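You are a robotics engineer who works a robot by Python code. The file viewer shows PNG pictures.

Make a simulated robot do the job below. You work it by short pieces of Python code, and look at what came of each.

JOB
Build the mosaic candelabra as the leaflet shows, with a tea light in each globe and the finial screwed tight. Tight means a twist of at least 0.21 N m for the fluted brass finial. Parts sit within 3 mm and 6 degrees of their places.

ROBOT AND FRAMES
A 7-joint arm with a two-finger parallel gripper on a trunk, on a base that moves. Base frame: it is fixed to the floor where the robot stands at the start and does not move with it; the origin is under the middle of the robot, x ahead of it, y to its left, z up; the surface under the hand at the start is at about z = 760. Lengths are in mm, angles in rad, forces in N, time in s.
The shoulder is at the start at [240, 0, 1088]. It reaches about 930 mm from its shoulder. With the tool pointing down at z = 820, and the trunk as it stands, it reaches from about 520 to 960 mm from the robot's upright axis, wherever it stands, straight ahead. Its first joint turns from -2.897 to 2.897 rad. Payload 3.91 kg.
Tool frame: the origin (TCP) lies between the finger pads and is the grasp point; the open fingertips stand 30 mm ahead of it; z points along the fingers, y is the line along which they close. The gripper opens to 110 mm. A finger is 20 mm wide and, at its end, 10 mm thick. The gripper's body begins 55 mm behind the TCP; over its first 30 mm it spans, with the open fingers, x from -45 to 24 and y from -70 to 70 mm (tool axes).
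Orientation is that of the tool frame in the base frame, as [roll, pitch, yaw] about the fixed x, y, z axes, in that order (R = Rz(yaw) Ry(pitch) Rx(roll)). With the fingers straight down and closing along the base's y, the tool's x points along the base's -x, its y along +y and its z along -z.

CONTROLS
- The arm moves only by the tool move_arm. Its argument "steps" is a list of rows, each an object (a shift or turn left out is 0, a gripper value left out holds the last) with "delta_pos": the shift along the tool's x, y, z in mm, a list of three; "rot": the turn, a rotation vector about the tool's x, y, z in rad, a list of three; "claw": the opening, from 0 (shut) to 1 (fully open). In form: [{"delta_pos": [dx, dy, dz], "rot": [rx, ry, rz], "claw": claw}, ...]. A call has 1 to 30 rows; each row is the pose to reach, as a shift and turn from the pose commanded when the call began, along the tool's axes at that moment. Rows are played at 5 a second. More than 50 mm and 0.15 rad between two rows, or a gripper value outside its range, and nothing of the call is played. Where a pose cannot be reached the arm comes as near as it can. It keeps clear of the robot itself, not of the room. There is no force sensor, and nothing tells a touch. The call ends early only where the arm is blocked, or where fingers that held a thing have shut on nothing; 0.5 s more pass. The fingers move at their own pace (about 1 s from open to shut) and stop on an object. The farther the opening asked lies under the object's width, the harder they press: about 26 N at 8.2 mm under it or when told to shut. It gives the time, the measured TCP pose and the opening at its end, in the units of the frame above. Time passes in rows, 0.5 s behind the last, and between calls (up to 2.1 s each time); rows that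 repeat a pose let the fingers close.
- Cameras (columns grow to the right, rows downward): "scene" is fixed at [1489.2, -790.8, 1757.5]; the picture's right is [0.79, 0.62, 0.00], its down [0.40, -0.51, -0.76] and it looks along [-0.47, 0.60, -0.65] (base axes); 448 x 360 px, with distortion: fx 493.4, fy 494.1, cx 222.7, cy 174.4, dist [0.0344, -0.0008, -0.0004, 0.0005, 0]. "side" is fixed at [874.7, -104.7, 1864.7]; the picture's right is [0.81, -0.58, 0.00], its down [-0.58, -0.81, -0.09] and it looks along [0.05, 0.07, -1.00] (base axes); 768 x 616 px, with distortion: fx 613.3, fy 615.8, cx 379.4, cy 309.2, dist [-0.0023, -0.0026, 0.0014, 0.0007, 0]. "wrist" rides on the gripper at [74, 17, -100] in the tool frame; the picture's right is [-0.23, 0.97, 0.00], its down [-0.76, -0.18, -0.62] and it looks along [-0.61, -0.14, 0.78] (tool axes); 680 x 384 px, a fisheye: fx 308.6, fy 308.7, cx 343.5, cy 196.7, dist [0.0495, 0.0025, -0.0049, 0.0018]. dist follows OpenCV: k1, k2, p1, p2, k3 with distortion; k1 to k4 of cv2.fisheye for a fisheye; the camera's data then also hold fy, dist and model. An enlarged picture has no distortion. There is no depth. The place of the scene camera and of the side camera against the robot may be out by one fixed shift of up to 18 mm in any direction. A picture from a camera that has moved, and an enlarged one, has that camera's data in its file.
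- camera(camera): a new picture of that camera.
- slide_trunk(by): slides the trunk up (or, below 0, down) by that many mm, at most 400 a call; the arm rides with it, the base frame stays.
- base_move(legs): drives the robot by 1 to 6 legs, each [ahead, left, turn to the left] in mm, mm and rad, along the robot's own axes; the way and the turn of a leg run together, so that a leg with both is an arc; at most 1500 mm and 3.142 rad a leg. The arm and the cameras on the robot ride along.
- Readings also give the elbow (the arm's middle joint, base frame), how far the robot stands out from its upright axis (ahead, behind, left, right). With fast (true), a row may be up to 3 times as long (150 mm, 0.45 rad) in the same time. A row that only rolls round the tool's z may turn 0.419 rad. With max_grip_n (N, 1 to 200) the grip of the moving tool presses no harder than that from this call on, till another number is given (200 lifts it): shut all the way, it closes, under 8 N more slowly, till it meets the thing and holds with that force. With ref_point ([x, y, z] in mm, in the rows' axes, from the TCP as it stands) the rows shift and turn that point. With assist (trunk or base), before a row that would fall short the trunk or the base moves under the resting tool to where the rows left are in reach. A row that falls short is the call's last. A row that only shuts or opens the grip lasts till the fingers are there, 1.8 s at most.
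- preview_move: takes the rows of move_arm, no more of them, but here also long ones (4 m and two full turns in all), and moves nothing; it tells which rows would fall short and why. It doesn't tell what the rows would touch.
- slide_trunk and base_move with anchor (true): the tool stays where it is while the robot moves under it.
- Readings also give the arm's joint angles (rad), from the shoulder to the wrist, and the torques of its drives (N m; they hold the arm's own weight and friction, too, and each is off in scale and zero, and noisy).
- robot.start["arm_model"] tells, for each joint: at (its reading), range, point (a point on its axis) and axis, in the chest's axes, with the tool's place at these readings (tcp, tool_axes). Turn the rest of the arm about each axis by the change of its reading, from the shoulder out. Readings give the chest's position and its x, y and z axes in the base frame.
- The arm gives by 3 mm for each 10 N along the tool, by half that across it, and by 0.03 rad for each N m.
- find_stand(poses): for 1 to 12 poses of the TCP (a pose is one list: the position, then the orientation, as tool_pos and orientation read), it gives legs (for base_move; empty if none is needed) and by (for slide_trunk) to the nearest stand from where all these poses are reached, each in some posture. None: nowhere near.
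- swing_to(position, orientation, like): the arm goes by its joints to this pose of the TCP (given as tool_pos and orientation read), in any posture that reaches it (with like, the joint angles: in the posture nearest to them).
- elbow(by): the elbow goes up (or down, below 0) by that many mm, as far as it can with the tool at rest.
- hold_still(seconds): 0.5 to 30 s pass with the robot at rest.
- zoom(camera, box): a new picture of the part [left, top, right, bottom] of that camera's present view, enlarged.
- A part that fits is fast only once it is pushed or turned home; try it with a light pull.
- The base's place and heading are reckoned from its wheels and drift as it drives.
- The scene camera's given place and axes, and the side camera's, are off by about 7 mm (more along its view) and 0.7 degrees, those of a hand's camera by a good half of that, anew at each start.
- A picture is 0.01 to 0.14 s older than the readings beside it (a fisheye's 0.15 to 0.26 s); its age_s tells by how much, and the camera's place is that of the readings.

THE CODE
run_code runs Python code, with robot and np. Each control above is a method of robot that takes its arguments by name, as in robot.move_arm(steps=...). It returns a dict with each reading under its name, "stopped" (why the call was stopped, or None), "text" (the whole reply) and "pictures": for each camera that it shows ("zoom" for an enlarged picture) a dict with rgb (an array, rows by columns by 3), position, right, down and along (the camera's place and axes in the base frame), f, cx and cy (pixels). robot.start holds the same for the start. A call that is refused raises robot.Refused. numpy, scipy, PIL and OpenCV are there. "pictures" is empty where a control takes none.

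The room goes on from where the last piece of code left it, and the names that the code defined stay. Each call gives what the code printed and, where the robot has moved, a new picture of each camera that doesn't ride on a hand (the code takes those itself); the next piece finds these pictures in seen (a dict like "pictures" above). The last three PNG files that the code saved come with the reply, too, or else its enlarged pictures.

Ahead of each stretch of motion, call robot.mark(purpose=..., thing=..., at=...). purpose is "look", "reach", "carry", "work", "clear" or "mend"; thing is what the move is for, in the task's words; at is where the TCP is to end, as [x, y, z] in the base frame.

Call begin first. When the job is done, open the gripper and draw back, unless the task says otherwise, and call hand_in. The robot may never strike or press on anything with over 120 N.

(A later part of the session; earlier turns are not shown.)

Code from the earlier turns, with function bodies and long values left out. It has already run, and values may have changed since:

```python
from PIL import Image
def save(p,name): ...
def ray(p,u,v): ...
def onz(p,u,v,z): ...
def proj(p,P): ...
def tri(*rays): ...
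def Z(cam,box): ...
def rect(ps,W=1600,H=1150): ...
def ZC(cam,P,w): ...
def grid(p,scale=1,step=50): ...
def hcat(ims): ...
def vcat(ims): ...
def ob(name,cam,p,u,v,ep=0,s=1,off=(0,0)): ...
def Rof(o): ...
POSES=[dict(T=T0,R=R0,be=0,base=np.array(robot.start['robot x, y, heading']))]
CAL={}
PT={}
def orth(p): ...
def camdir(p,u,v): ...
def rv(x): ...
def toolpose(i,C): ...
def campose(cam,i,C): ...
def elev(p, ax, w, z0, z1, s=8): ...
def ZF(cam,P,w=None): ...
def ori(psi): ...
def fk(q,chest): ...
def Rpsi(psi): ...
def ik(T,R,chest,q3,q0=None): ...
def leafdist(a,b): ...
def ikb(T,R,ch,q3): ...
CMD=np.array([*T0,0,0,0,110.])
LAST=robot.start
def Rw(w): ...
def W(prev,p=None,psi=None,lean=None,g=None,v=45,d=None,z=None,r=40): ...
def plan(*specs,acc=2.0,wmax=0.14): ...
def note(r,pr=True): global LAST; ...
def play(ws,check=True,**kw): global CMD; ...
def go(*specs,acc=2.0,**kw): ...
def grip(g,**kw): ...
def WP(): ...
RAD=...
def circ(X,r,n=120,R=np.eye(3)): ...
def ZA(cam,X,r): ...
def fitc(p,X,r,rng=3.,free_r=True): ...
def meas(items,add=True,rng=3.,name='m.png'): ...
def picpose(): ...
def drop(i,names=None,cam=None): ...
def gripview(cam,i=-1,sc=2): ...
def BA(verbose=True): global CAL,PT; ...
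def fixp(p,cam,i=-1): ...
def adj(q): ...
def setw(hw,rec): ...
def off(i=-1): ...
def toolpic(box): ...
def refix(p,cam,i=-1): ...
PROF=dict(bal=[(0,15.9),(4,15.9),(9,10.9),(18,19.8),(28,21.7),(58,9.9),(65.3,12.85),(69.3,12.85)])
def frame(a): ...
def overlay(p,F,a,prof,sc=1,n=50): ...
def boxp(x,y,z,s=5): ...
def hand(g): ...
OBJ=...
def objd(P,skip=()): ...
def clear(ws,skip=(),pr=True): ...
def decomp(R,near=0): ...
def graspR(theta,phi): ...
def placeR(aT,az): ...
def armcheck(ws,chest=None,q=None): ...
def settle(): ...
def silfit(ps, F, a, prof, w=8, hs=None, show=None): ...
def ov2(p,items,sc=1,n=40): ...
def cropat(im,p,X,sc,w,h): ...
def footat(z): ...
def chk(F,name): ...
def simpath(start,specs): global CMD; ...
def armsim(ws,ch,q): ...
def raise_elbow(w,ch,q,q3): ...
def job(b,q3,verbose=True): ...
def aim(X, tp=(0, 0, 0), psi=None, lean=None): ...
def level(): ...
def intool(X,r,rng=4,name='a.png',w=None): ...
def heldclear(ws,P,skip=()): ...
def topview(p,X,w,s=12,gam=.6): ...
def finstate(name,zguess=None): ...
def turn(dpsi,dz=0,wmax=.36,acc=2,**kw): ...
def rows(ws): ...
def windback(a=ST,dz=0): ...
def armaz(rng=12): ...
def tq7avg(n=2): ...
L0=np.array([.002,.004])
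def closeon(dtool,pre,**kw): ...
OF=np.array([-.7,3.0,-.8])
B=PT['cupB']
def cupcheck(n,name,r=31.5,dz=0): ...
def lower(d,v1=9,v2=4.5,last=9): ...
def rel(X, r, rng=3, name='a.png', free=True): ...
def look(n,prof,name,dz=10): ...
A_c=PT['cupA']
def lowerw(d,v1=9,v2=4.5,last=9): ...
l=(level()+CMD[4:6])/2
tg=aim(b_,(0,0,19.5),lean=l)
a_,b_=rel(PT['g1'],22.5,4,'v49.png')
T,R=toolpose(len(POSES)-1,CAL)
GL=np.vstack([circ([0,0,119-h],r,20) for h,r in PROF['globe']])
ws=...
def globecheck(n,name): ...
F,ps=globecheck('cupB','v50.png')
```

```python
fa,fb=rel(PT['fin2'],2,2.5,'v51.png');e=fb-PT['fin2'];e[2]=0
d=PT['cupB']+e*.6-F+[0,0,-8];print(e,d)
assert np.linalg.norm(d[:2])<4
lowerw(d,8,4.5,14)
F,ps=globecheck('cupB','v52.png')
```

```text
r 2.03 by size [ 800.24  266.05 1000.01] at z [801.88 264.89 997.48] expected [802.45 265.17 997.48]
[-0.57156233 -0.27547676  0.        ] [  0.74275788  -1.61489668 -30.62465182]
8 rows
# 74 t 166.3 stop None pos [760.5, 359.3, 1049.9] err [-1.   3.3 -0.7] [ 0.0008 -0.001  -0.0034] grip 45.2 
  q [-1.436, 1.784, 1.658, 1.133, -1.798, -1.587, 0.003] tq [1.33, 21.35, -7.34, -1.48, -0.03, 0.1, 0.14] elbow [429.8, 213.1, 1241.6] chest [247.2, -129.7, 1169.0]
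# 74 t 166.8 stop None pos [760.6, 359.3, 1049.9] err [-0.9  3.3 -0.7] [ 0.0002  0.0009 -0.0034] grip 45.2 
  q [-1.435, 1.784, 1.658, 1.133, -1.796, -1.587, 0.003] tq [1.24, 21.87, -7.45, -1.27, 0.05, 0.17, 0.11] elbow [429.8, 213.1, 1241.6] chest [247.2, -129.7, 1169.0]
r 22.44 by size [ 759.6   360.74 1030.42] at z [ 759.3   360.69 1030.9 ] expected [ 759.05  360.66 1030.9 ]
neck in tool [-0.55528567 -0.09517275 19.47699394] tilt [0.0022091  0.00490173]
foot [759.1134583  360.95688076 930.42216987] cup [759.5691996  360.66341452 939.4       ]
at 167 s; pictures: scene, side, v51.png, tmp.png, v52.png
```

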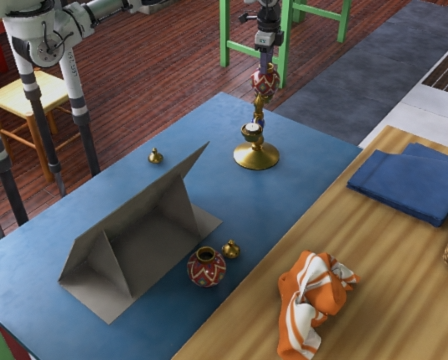

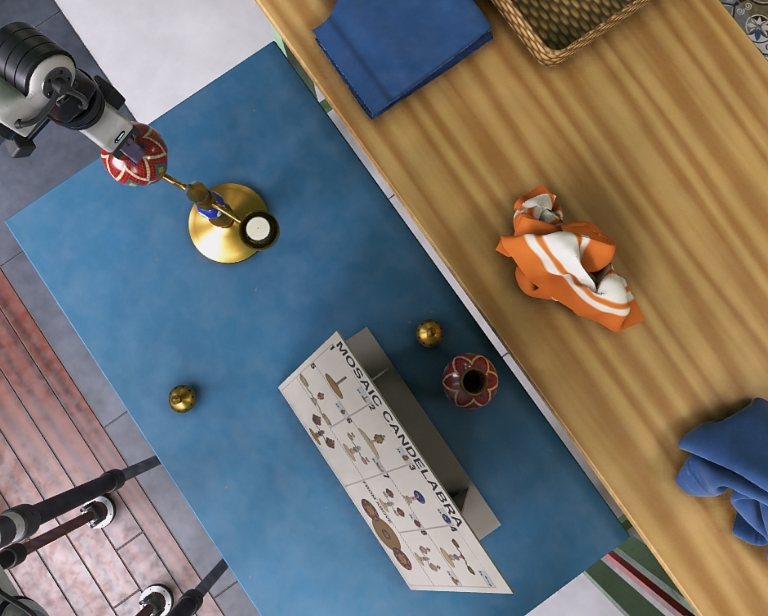

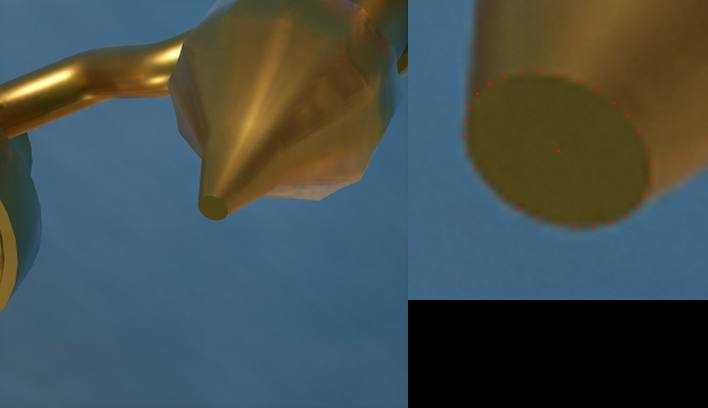

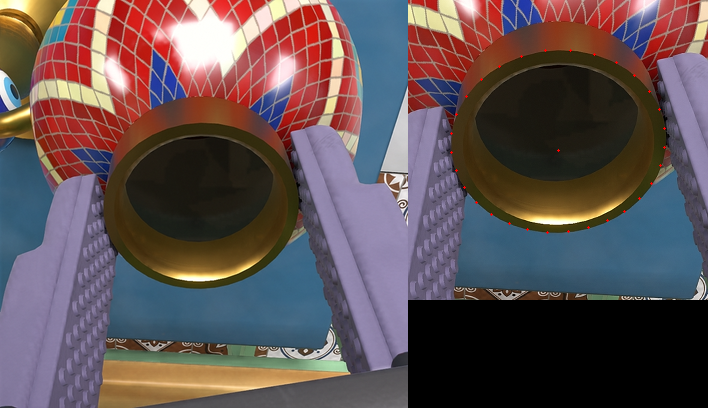

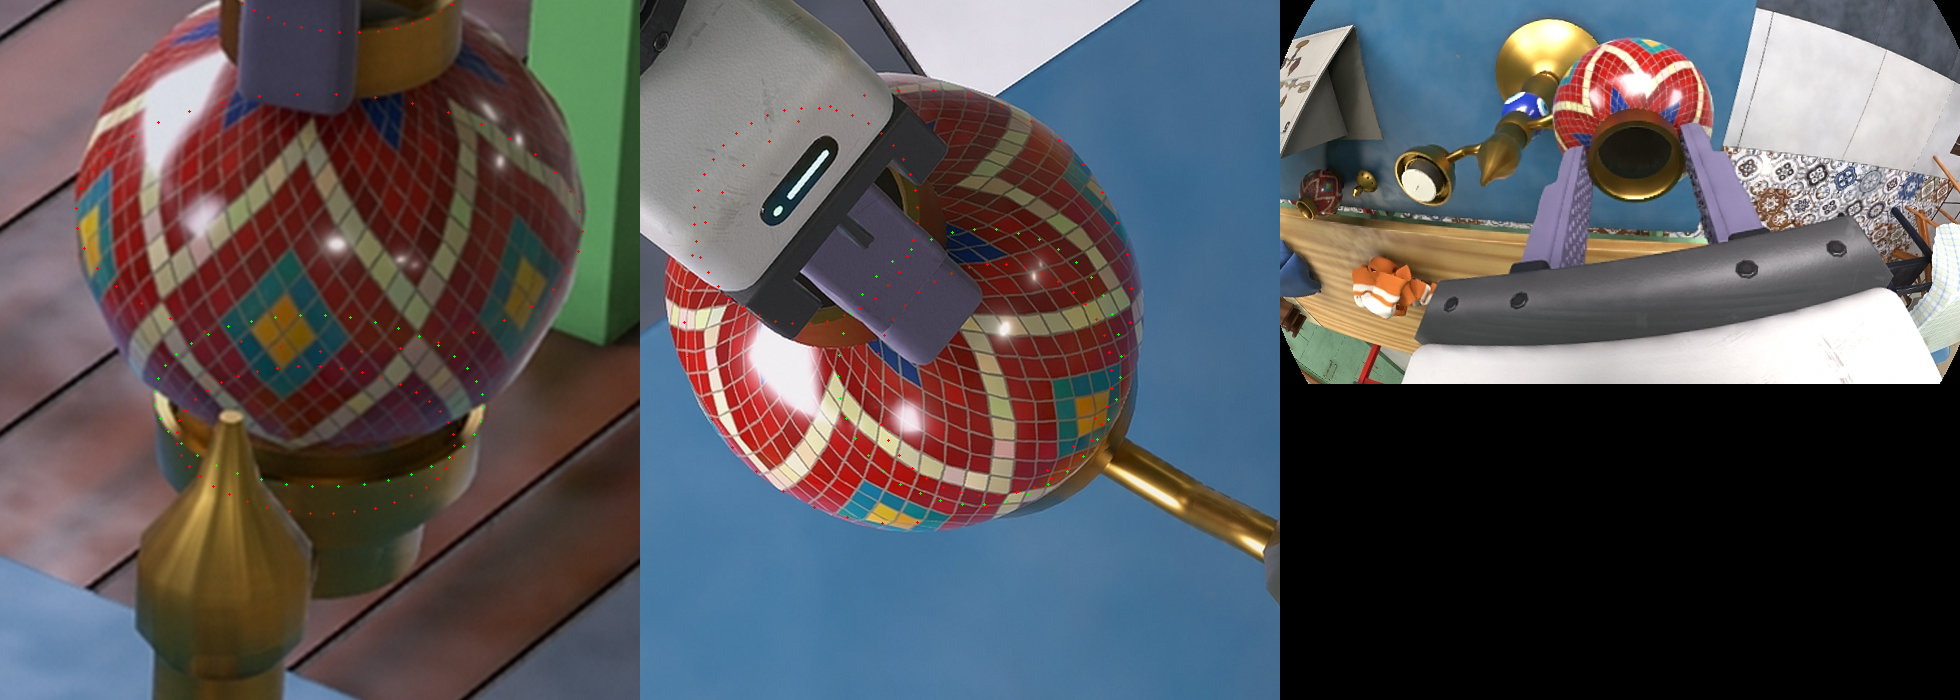

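```python
robot.mark(purpose='clear',thing='mosaic globe',at=[761,357,1090])
grip(66)
OBJ['gB']=(PT['cupB'][:2].copy(),23,1031.5);OBJ['gB2']=(PT['cupB'][:2].copy(),48,1005)
ws=plan(dict(z=1098,r=22),dict(p=[985,-10,1075],psi=.95,lean=L0,r=120,g=78),dict(p=[990.5,-220,960],psi=1.35,g=86,r=30),dict(p=[990.3,-223.5,908],v=24),acc=2.5);clear(ws);armcheck(ws)
robot.mark(purpose='reach',thing='mosaic globe',at=[991.4,-219.4,878])
play(ws);settle()
a_,b_=rel(PT['g2'],22.5,4,'v53.png');print(toolpose(len(POSES)-1,CAL)[0]);armcheck(plan(dict(z=878)))
PT['gB']=PT['cupB']+[0,0,92];RAD['gB']=22.5
print(tri(*meas([('side','gB'),('scene','gB')],add=False,rng=1.5,name='m11.png')))
look('cupB',[(0,31.5),(92,22.5)],'v54.png',45)
```

```text
# 75 t 167.5 stop None pos [761.1, 358.1, 1048.6] err [-0.4  2.1 -2. ] [ 0.0002  0.0009 -0.0034] grip 66.4 
  q [-1.436, 1.782, 1.658, 1.133, -1.796, -1.585, 0.003] tq [1.12, 21.88, -7.37, -1.27, 0.05, 0.13, 0.1] elbow [429.8, 213.1, 1241.6] chest [247.2, -129.7, 1169.0]
leaf [353, 359, 324, 282, 241, 203, 169, 142, 127, 121, 92, 72, 71, 72, 71, 66, 67, 67, 67, 68] table 118.9 obj (5, 'gB')
forearm axis to leaf [463, 474, 453, 422, 392, 363, 336, 314, 294, 277, 259, 242, 225, 210, 193, 176, 155, 135, 124, 120] obj (232, 'gB') q [-0.37  1.65  1.88  1.08 -1.8  -1.34 -2.02] elbow [ 695.  -31. 1188.]
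# 76 t 171.8 stop None pos [991.4, -221.5, 908.1] err [1.1 2.  0.1] [ 0.0004 -0.0072  0.0016] grip 86.5 
  q [-0.375, 1.653, 1.883, 1.093, -1.789, -1.335, -2.028] tq [0.57, 22.84, -7.14, -1.25, 0.1, 0.23, 0.11] elbow [695.1, -29.6, 1189.7] chest [247.3, -129.7, 1169.3]
# 76 t 172.3 stop None pos [991.4, -221.3, 908.3] err [1.1 2.2 0.3] [-0.0001 -0.0091  0.0016] grip 86.5 
  q [-0.375, 1.655, 1.883, 1.093, -1.787, -1.333, -2.03] tq [1.05, 22.0, -7.0, -1.35, 0.0, 0.15, 0.12] elbow [694.2, -29.2, 1189.1] chest [247.3, -129.7, 1169.3]
r 22.43 by size [ 991.68 -218.22  859.59] at z [ 991.73 -218.1   859.34] expected [ 991.4  -219.36  859.34]
[ 990.98220597 -219.56998077  908.3       ]
forearm axis to leaf [108, 96] obj (224, 'g2') q [-0.36  1.61  1.9   1.06 -1.77 -1.31 -2.02] elbow [ 696.  -34. 1172.]
(array([ 759.86019274,  359.4139717 , 1032.960121  ]), [np.float64(0.09835067658716426), np.float64(0.098350676587447)])
at 172 s; pictures: scene, side, v53.png, m11.png, v54.png
```

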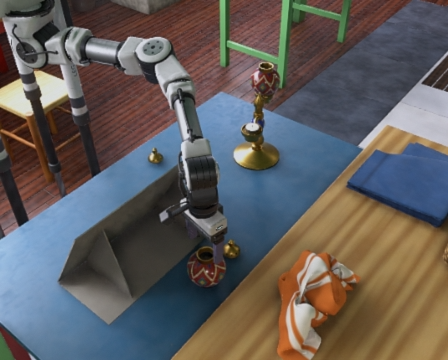

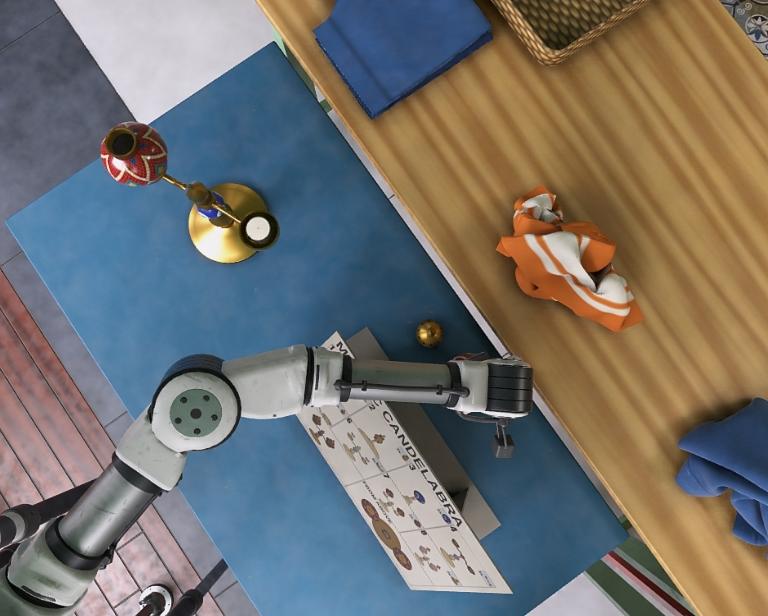

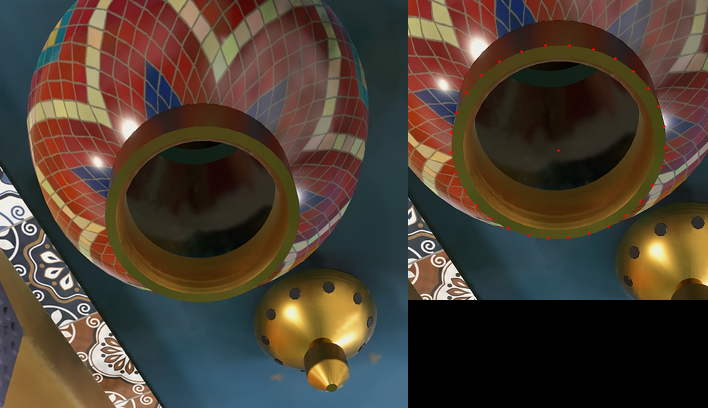

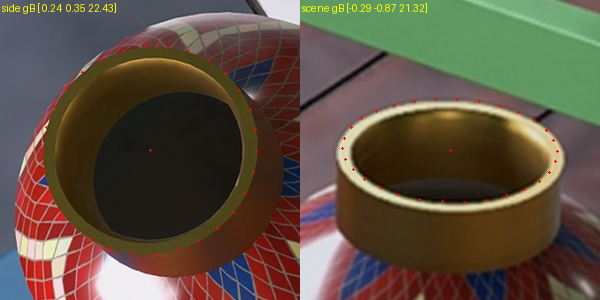

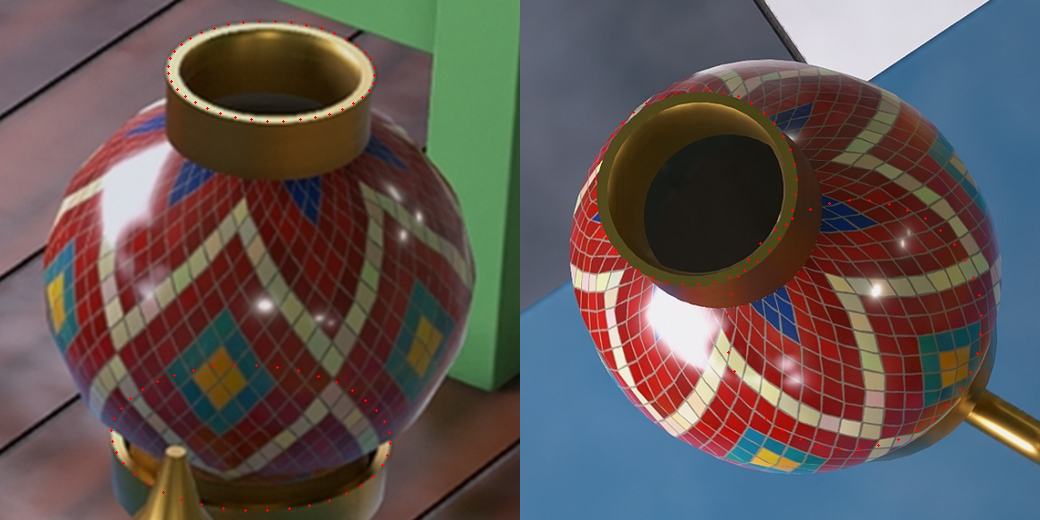

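```python
l=(level()+CMD[4:6])/2
tg=aim(b_,(0,0,19.3),lean=l);print(tg,CMD,l)
go(dict(p=tg+[0,0,14],v=14,r=6,lean=l),dict(p=tg,v=9,g=68));settle()
a_,b_=rel(PT['g2'],22.5,4,'v55.png');T,R=toolpose(len(POSES)-1,CAL);print(R.T@(a_-T),R.T@(b_-T),decomp(R))
```

```text
[ 990.9988614  -222.04604789  878.34392128] [ 990.3   -223.5    908.       1.35     0.002    0.004   86.   ] [0.00103064 0.00656582]
5 rows
# 77 t 173.6 stop None pos [991.4, -218.8, 878.5] err [0.4 3.2 0.2] [-0.0032 -0.0024 -0.0014] grip 70.4 
  q [-0.361, 1.627, 1.923, 1.059, -1.803, -1.295, -2.005] tq [1.21, 22.5, -6.65, -1.44, 0.08, 0.2, 0.05] elbow [698.0, -34.7, 1173.5] chest [248.0, -130.0, 1165.8]
# 77 t 174.1 stop None pos [992.2, -219.8, 876.3] err [ 1.2  2.2 -2. ] [-0.0024 -0.0036  0.0006] grip 67.5 
  q [-0.361, 1.623, 1.925, 1.063, -1.801, -1.292, -2.009] tq [0.88, 22.62, -6.71, -1.47, -0.04, 0.11, 0.14] elbow [696.6, -32.8, 1172.9] chest [248.0, -130.0, 1165.8]
r 22.33 by size [ 991.21 -219.11  858.14] at z [ 990.93 -219.83  859.34] expected [ 991.4  -219.36  859.34]
[ 1.1087116  0.2848054 18.1643715] [ 1.86749248  0.40022259 16.96086966] (np.float64(1.3523838073387346), array([-0.00139071,  0.00296442]))
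at 174 s; pictures: scene, side, v55.png
```

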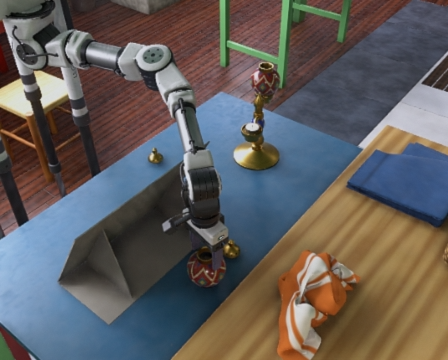

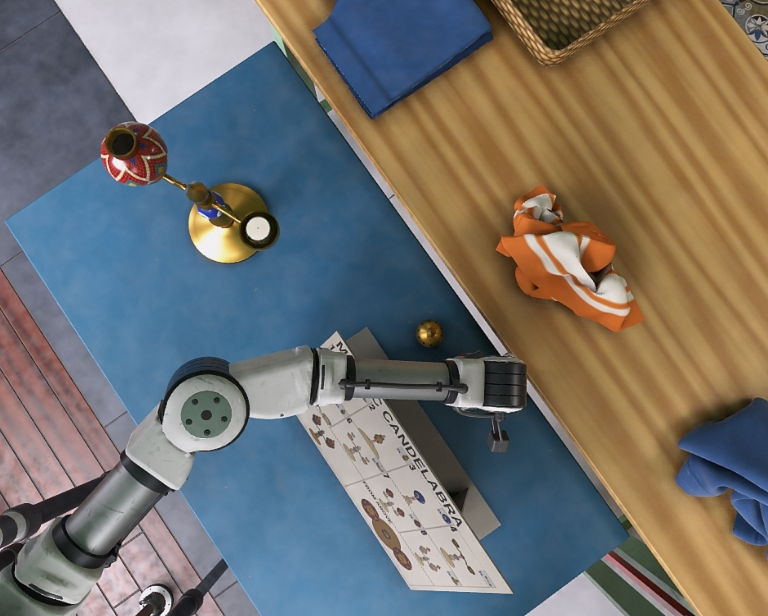

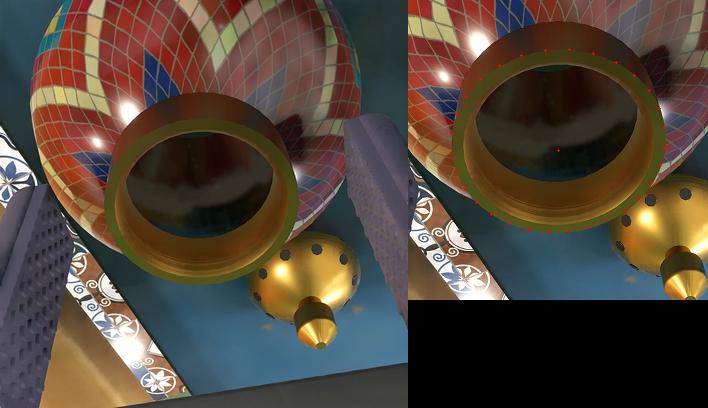

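```python
closeon([1.0,.3,-.5],56,max_grip_n=22)
assert 42<LAST['grip_width']<47
OBJ.pop('g2')
robot.mark(purpose='carry',thing='mosaic globe',at=(A_c+[0,0,111]).round(1).tolist())
ws=plan(dict(d=[0,8,125],r=60,v=38),dict(p=[975,70,1085],psi=.6,r=110,v=40),dict(p=A_c+[35,-28,160],psi=.26,lean=[.002,.004],r=35,v=36),dict(p=A_c-OF+[0,0,141],v=20),acc=3);clear(ws);heldclear(ws,GL);armcheck(ws)
play(ws);settle()
F,ps=globecheck('cupA','v56.png')
fa,fb=rel(PT['fin2'],2,2.5,'v57.png')
```

```text
# 78 t 175.2 stop None pos [990.1, -220.2, 876.3] err [-0.4  2.8 -2.5] [-0.0005 -0.004   0.0006] grip 45.1 
  q [-0.36, 1.625, 1.923, 1.063, -1.799, -1.295, -2.011] tq [1.13, 21.48, -5.85, -1.63, -0.01, -0.06, 0.11] elbow [694.1, -34.0, 1172.8] chest [247.8, -130.0, 1165.9]
leaf [75, 69, 67, 67, 74, 82, 88, 95, 103, 107, 118, 131, 143, 152, 165, 172, 175, 177, 178] table 96.0 obj (85, 'c2')
held [(171, 'c2', 37), (162, 'c2', 40), (147, 'c2', 51), (129, 'c2', 64), (112, 'c2', 78), (101, 'c2', 91), (94, 'c2', 101), (86, 'c2', 112), (80, 'c2', 124), (78, 'c2', 143), (82, 'cupA', 123), (93, 'cupA', 98), (104, 'cupA', 73), (113, 'cupA', 47), (126, 'tcupA', 25), (138, 'tcupA', 18), (148, 'tcupA', 12), (153, 'tcupA', 9), (155, 'tcupA', 9)]
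forearm axis to leaf [103, 117, 142, 171, 196, 210, 218, 226, 235, 248, 262, 279, 296, 312, 325, 330, 331, 331, 332] obj (293, 'c2') q [-1.26  1.88  1.62  1.41 -1.88 -1.58 -0.41] elbow [ 487.  186. 1273.]
# 79 t 180.0 stop None pos [847.0, 167.7, 1081.2] err [-0.   1.4  0. ] [-0.0033 -0.0013 -0.0004] grip 45.1 
  q [-1.264, 1.878, 1.614, 1.414, -1.883, -1.58, -0.405] tq [1.18, 20.04, -8.59, -2.26, 0.01, 0.08, 0.12] elbow [484.6, 187.6, 1272.5] chest [248.0, -130.0, 1165.7]
# 79 t 180.6 stop None pos [847.1, 167.7, 1081.1] err [ 0.1  1.4 -0.1] [-0.0036 -0.0003 -0.0004] grip 45.1 
  q [-1.264, 1.878, 1.614, 1.414, -1.883, -1.58, -0.405] tq [1.03, 19.5, -8.6, -2.04, 0.02, 0.12, 0.13] elbow [484.6, 187.6, 1272.5] chest [248.1, -130.0, 1165.6]
r 22.58 by size [ 846.86  169.29 1063.06] at z [ 847.48  169.36 1062.1 ] expected [ 845.91  169.14 1062.1 ]
neck in tool [-0.95026958 -0.10046886 18.03621088] tilt [-0.0016062   0.00371098]
foot [846.49059025 169.12947686 963.06101261] cup [846.32847801 169.29435053 939.4       ]
r 2.01 by size [802.98 263.95 999.21] at z [803.29 264.92 997.48] expected [802.45 265.17 997.48]
at 181 s; pictures: scene, side, tmp.png, v56.png, v57.png
```

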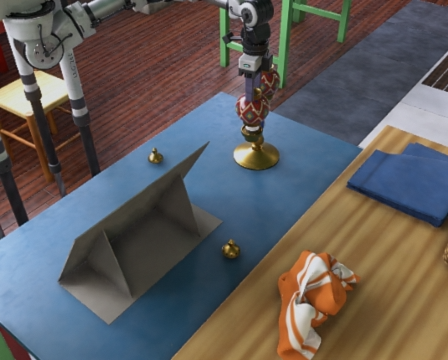

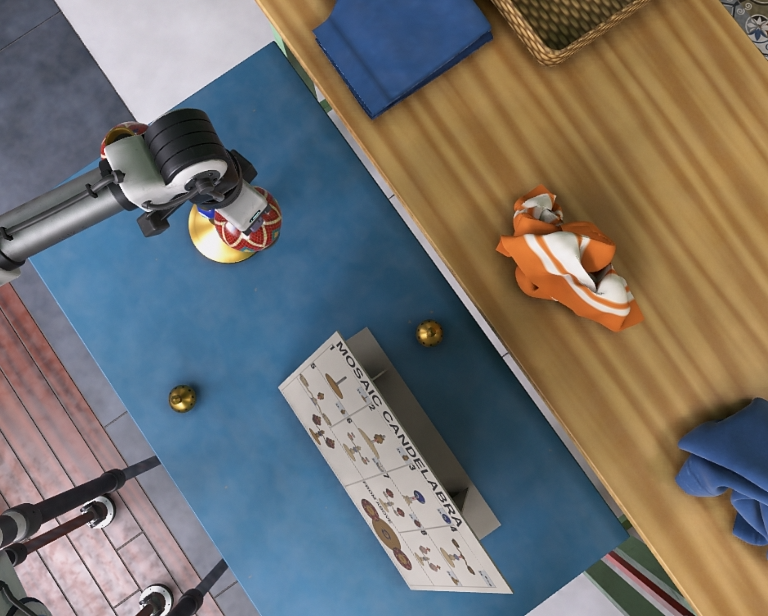

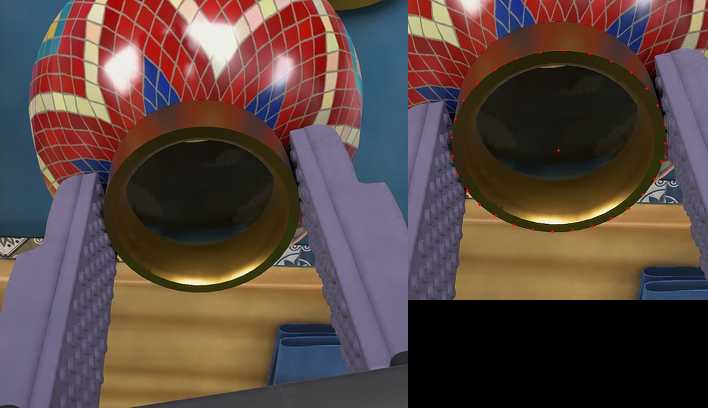

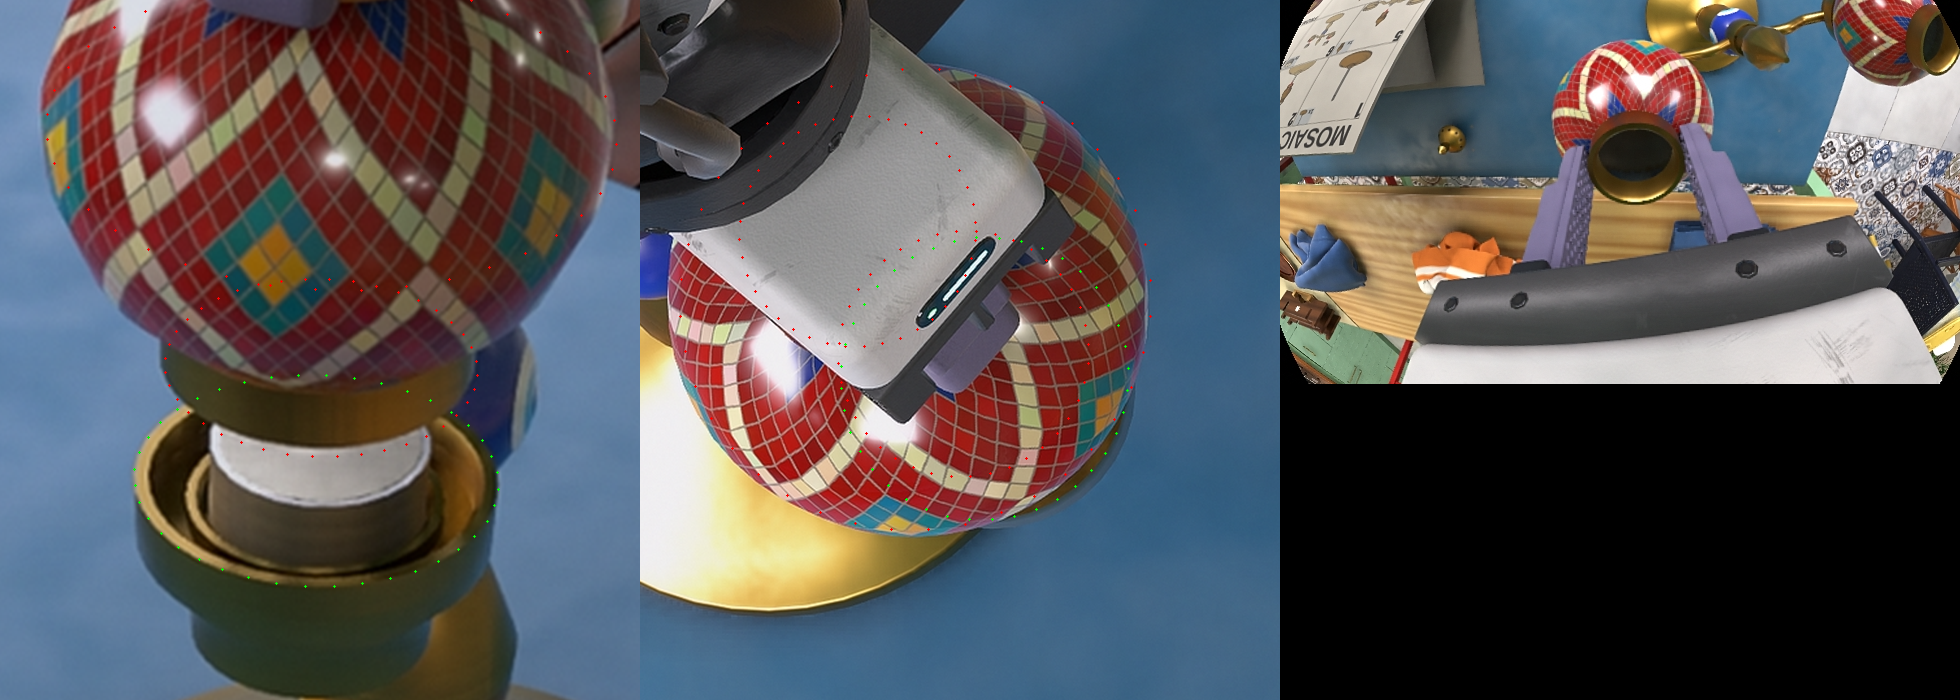

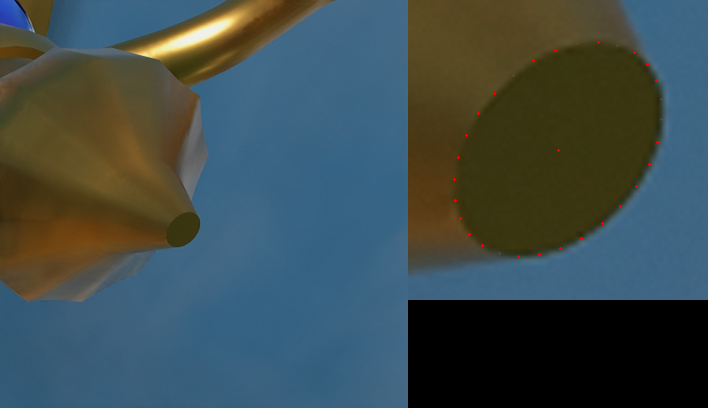

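```python
lowerw([.4,.3,-32.6],8,4.5,14)
F,ps=globecheck('cupA','v58.png')
```

```text
8 rows
# 80 t 182.3 stop None pos [849.1, 168.0, 1049.0] err [1.7 1.4 0.4] [-0.0036 -0.0003 -0.0004] grip 45.1 
  q [-1.26, 1.845, 1.656, 1.433, -1.857, -1.529, -0.415] tq [0.32, 18.71, -8.27, -1.55, 0.19, 0.22, 0.16] elbow [488.6, 189.0, 1259.6] chest [248.7, -129.7, 1165.7]
# 80 t 182.8 stop None pos [848.9, 168.3, 1049.0] err [1.5 1.7 0.4] [-0.0033 -0.0013 -0.0004] grip 45.1 
  q [-1.262, 1.845, 1.655, 1.433, -1.857, -1.529, -0.415] tq [0.81, 19.23, -8.03, -1.81, 0.08, 0.05, 0.12] elbow [487.2, 191.7, 1260.7] chest [248.6, -129.7, 1165.7]
r 22.58 by size [ 848.67  169.91 1030.98] at z [ 849.31  169.98 1030.  ] expected [ 847.73  169.75 1030.  ]
neck in tool [-0.95041408 -0.08318344 18.02220707] tilt [-0.00134778  0.00274494]
foot [848.39925147 169.7799627  930.97554282] cup [846.32847801 169.29435053 939.4       ]
at 183 s; pictures: scene, side, tmp.png, v58.png
```

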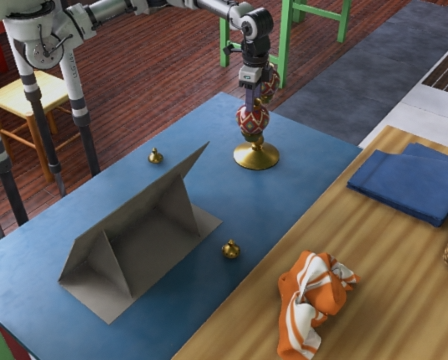

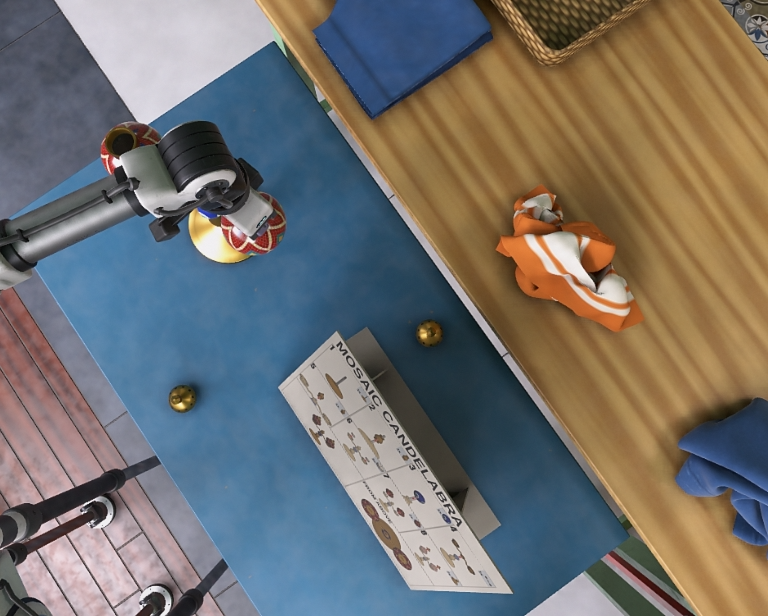

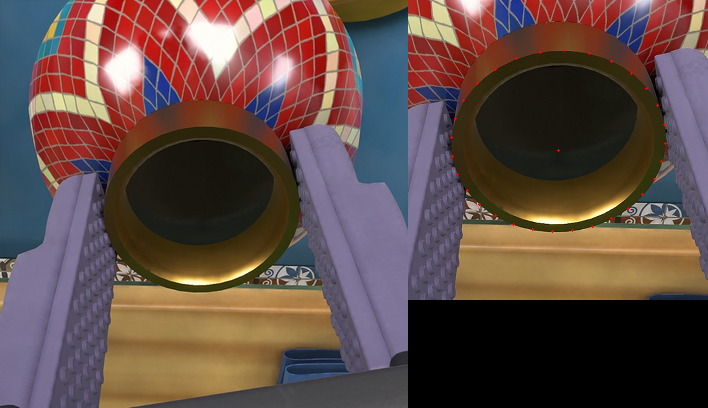

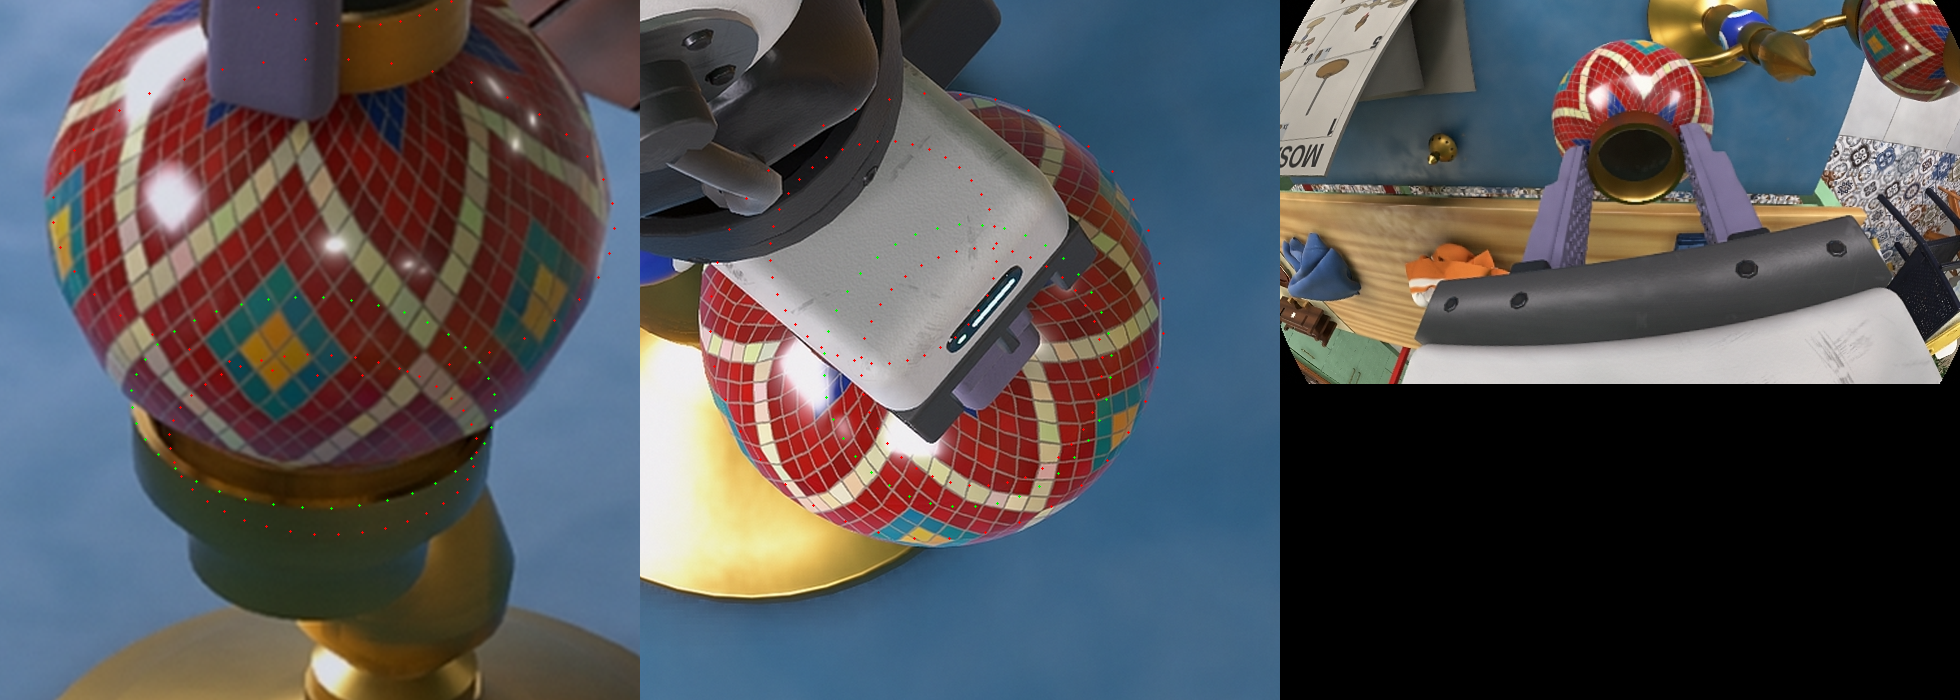

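```python
robot.mark(purpose='clear',thing='mosaic globe',at=[847,167,1090])
grip(66)
OBJ['gA']=(PT['cupA'][:2].copy(),23,1031.5);OBJ['gA2']=(PT['cupA'][:2].copy(),48,1005)
ws=plan(dict(z=1100,r=22),dict(p=[700,115,1060],psi=.15,r=70),dict(p=[562,49,905],psi=0,g=62,r=30),dict(p=[558,45,850],v=24),acc=2.5);clear(ws);armcheck(ws)
robot.mark(purpose='reach',thing='brass cap',at=[557.5,47,822.5])
play(ws);settle()
a_,b_=rel(PT['c1']-[0,0,8],8,3,'v59.png');a2_,b2_=rel(PT['c1'],2,3,'v60.png');print(toolpose(len(POSES)-1,CAL)[0])
look('cupA',[(0,31.5),(92,22.5)],'v61.png',45)
```

```text
# 81 t 183.6 stop None pos [848.6, 168.2, 1048.2] err [ 1.2  1.6 -0.4] [-0.0033 -0.0013 -0.0004] grip 65.8 
  q [-1.262, 1.843, 1.656, 1.435, -1.855, -1.527, -0.415] tq [1.0, 19.06, -8.22, -1.77, -0.02, 0.1, 0.13] elbow [489.7, 189.7, 1260.3] chest [248.6, -129.7, 1165.7]
leaf [157, 162, 158, 154, 157, 163, 166, 168, 171, 176, 173, 163, 158, 156] table 61.0 obj (7, 'gA')
forearm axis to leaf [313, 334, 335, 326, 321, 315, 309, 303, 304, 308, 304, 295, 289, 286] obj (231, 'gA') q [-1.87  1.67  2.02  2.5  -1.27 -1.23 -0.66] elbow [ 274.  224. 1187.]
# 82 t 186.9 stop None pos [559.3, 45.7, 849.5] err [ 1.3  0.7 -0.5] [ 0.0036 -0.007   0.0006] grip 63.0 
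  q [-1.868, 1.676, 2.019, 2.494, -1.26, -1.22, -0.661] tq [1.3, 12.56, -5.61, 2.12, 0.1, 0.03, 0.07] elbow [274.6, 224.9, 1190.8] chest [248.6, -129.7, 1165.9]
# 82 t 187.4 stop None pos [559.3, 45.6, 849.3] err [ 1.3  0.6 -0.7] [ 0.0036 -0.007   0.0006] grip 63.0 
  q [-1.866, 1.676, 2.021, 2.494, -1.26, -1.222, -0.661] tq [0.96, 12.55, -5.7, 2.15, 0.02, 0.11, 0.12] elbow [274.6, 224.9, 1190.8] chest [248.6, -129.7, 1165.8]
r 8.04 by size [557.3   46.16 803.35] at z [557.77  46.09 802.43] expected [557.57  46.94 802.43]
r 2.0 by size [557.52  46.12 810.23] at z [557.41  46.14 810.43] expected [557.57  46.94 810.43]
[558.40415045  46.55451245 849.3       ]
at 187 s; pictures: scene, side, v59.png, v60.png, v61.png
```

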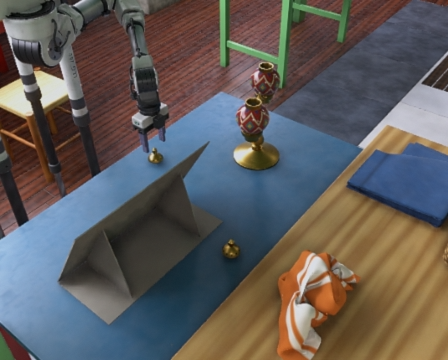

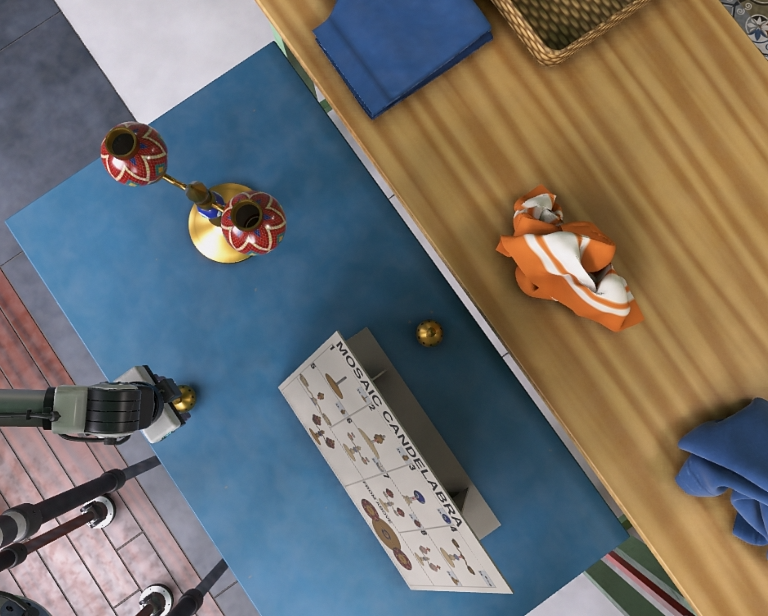

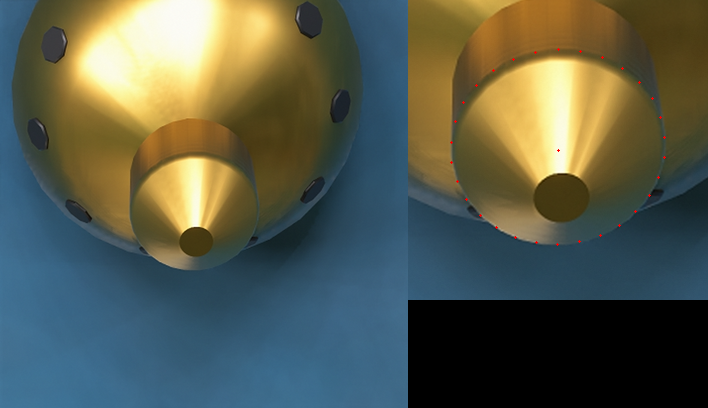

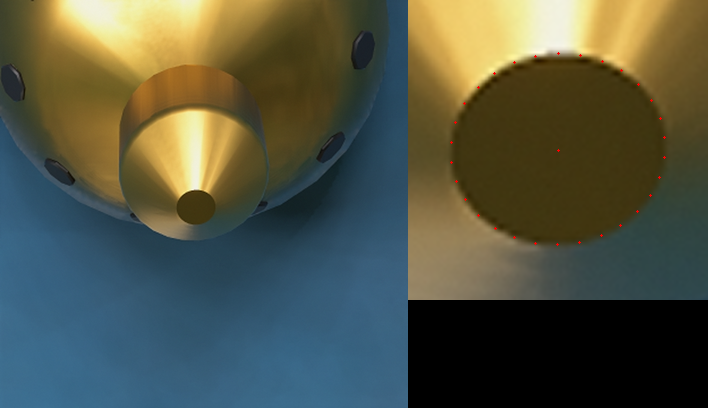

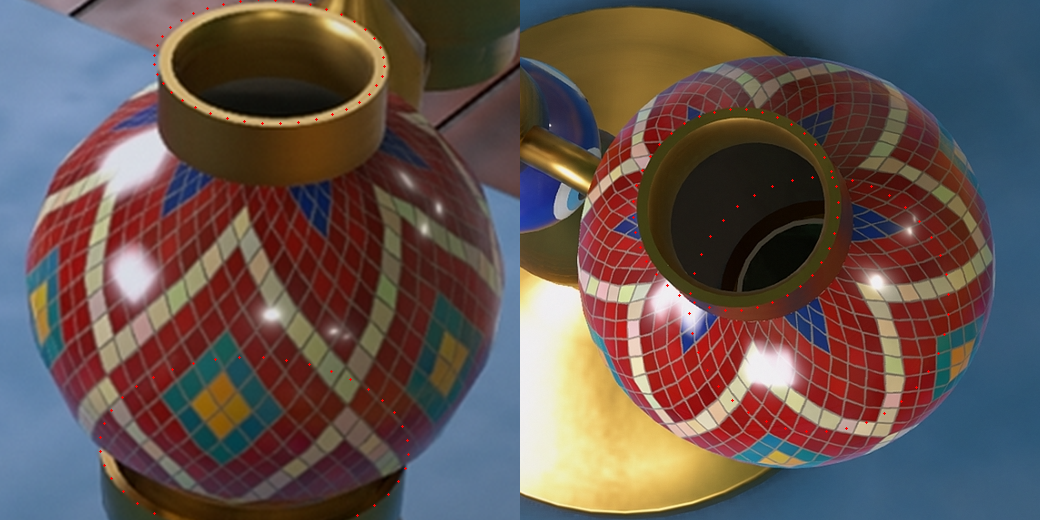

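```python
PT['gA']=PT['cupA']+[0,0,91.6];PT['gB']=PT['cupB']+[0,0,91.6];RAD['gA']=22.5
for n in('gA','gB'):
    (o,d),=meas([('side',n)],add=False,rng=1.5,name='tmp.png');PT[n]=o+d*(1031-o[2])/d[2];print(n,PT[n])
l=(level()+CMD[4:6])/2
tg=aim(b2_,(0,0,12.5),lean=l);print(tg,CMD,l)
go(dict(p=tg+[0,0,14],v=14,r=6,lean=l,g=52),dict(p=tg,v=9,g=40));settle()
a_,b_=rel(PT['c1']-[0,0,7.5],8,3,'v62.png');T,R=toolpose(len(POSES)-1,CAL);print(R.T@(a_-T),R.T@(b_-T),decomp(R))
```

```text
gA [ 847.19281996  169.68203217 1031.        ]
gB [ 759.50790522  360.43806926 1031.        ]
[556.98650721  44.54611301 823.63260175] [558.     45.    850.      0.      0.002   0.004  62.   ] [-0.0007999   0.00549331]
5 rows
# 83 t 188.7 stop None pos [558.1, 44.3, 821.8] err [ 1.1 -0.2 -1.8] [-0.0018  0.0005  0.0006] grip 40.1 
  q [-1.841, 1.625, 2.108, 2.45, -1.18, -1.199, -0.67] tq [0.77, 13.24, -5.88, 2.82, -0.06, 0.07, 0.1] elbow [279.1, 224.5, 1170.2] chest [248.3, -129.6, 1170.9]
# 83 t 189.2 stop None pos [558.0, 46.2, 825.1] err [1.  1.7 1.5] [-0.0008  0.0015  0.0006] grip 40.1 
  q [-1.843, 1.63, 2.1, 2.456, -1.189, -1.201, -0.668] tq [1.02, 12.38, -5.61, 2.3, 0.04, 0.14, 0.14] elbow [280.2, 224.1, 1173.8] chest [248.4, -129.6, 1170.8]
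r 8.0 by size [557.71  47.39 803.  ] at z [557.75  47.38 802.93] expected [557.57  46.94 802.93]
[-0.76266021  0.2724293  22.09466795] [-0.80468572  0.26618546 22.1618497 ] (np.float64(0.0023919743061452006), array([-0.00160937,  0.00699617]))
at 189 s; pictures: scene, side, tmp.png, v62.png
```

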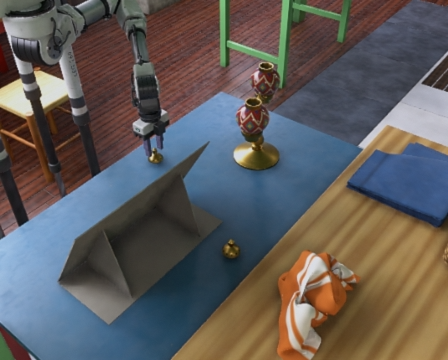

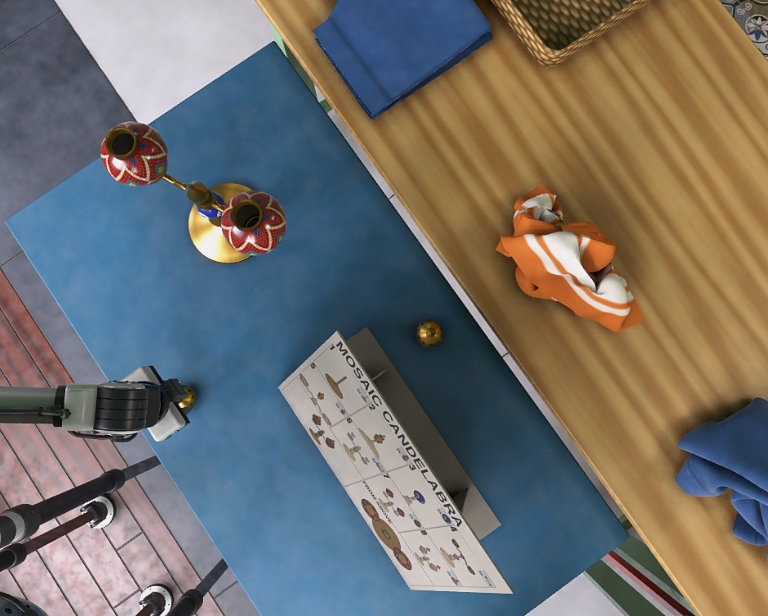

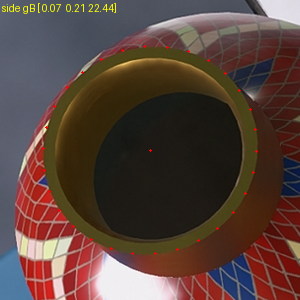

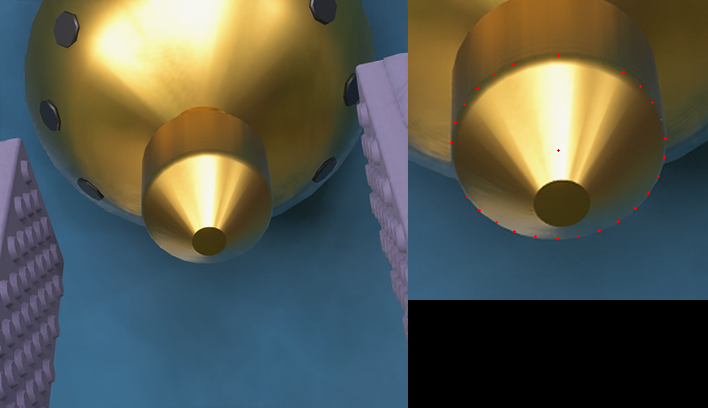

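```python
w=CMD.copy();w[:3]+=Rw(CMD)@[-.7,.2,2.5];w[4:6]=[0,.002];w[6]=28;w2=w.copy();w2[6]=0
play([w,w2],check=False,max_grip_n=18)
assert 13<LAST['grip_width']<18
OBJ.pop('c1');gB=PT['gB'];gA=PT['gA']
CAP=np.vstack([circ([0,0,63],19,16),circ([0,0,55],25,16)])
robot.mark(purpose='carry',thing='brass cap',at=(gB+[0,0,55]).round(1).tolist())
ws=plan(dict(d=[12,18,70],r=50),dict(p=gB+[-45,-55,118],psi=-.2,lean=[.001,.002],r=50),dict(p=gB-OF+[0,-.5,77],v=22),acc=2.5);clear(ws);heldclear(ws,CAP);armcheck(ws)
play(ws);settle()
def capcheck(n,name):
    T,R=toolpose(len(POSES)-1,CAL)
    ka,kb=rel(T+R@[0,0,19.8],8,3,'tmp.png');print('knob in tool',R.T@(ka-T),'tilt',decomp(R)[1])
    i1=Image.open('tmp.png').crop((408,0,708,300));na,nb=rel(PT[n],22.5,2.5,'tmp.png');i2=Image.open('tmp.png').copy()
    F=ka+R[:,2]*43.5;print('cap foot',F,'neck',PT[n])
    X=PT[n]+[0,0,22];ps=[ZF('scene',X,70),ZF('side',X,120)]
    it=[(F,-R[:,2],[(0,18.7),(9,25),(43.5,8)]),(PT[n],[0,0,1],[(0,22.5)])]
    hcat([cropat(ov2(p,it,s),p,X,s,560,600) for p,s in zip(ps,(2.6,1.3))]+[vcat([i2,i1])]).save(name);return F,na,nb
F,na,nb=capcheck('gB','v63.png')
```

```text
# 84 t 191.1 stop None pos [558.9, 46.1, 821.9] err [1.2 1.4 0.8] [-0.0016 -0.008  -0.0006] grip 14.7 
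  q [-1.848, 1.623, 2.108, 2.454, -1.169, -1.192, -0.668] tq [0.45, 12.13, -3.75, 1.6, -0.01, -0.23, 0.11] elbow [280.2, 226.2, 1170.9] chest [248.1, -129.7, 1171.0]
leaf [160, 167, 183, 200, 215, 230, 247, 265, 285, 309, 334, 351, 359, 363, 366, 367] table 40.5 obj (47, 'gB')
held [(145, 'base', 230), (149, 'base', 223), (163, 'base', 212), (180, 'gA2', 196), (198, 'gA2', 174), (219, 'gA2', 154), (241, 'gA2', 136), (264, 'gB2', 116), (287, 'gB2', 84), (312, 'gB2', 65), (336, 'gB', 60), (354, 'gB', 44), (366, 'gB', 33), (374, 'gB', 23), (379, 'gB', 16), (381, 'gB', 14)]
forearm axis to leaf [277, 287, 301, 314, 327, 342, 362, 386, 413, 442, 472, 490, 492, 489, 487, 486] obj (250, 'gA2') q [-1.42  1.85  1.6   1.08 -1.83 -1.67  0.53] elbow [ 434.  208. 1268.]
# 85 t 194.8 stop None pos [759.9, 357.9, 1106.5] err [-0.3  1.  -2.3] [-0.0035 -0.0015  0.0034] grip 14.7 
  q [-1.422, 1.85, 1.609, 1.075, -1.838, -1.669, 0.538] tq [0.46, 22.28, -7.41, -1.48, 0.07, 0.18, 0.07] elbow [434.4, 206.5, 1266.2] chest [248.5, -129.5, 1170.8]
# 85 t 195.3 stop None pos [759.7, 357.7, 1106.9] err [-0.5  0.8 -1.9] [-0.0035 -0.0015  0.0044] grip 14.7 
  q [-1.422, 1.85, 1.609, 1.077, -1.838, -1.669, 0.538] tq [1.06, 22.09, -7.11, -1.47, 0.03, 0.1, 0.1] elbow [435.3, 211.6, 1269.5] chest [248.4, -129.6, 1170.8]
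r 7.81 by size [ 759.88  358.16 1084.21] at z [ 758.15  358.79 1087.1 ] expected [ 758.23  358.96 1087.1 ]
knob in tool [-1.77297331 -0.46771103 22.69435242] tilt [-0.00254412  0.00049931]
r 22.56 by size [ 759.36  359.15 1031.97] at z [ 759.77  359.01 1031.  ] expected [ 759.51  360.44 1031.  ]
cap foot [ 759.86065581  358.04466356 1040.70708266] neck [ 759.50790522  360.43806926 1031.        ]
at 195 s; pictures: scene, side, tmp.png, v63.png
```

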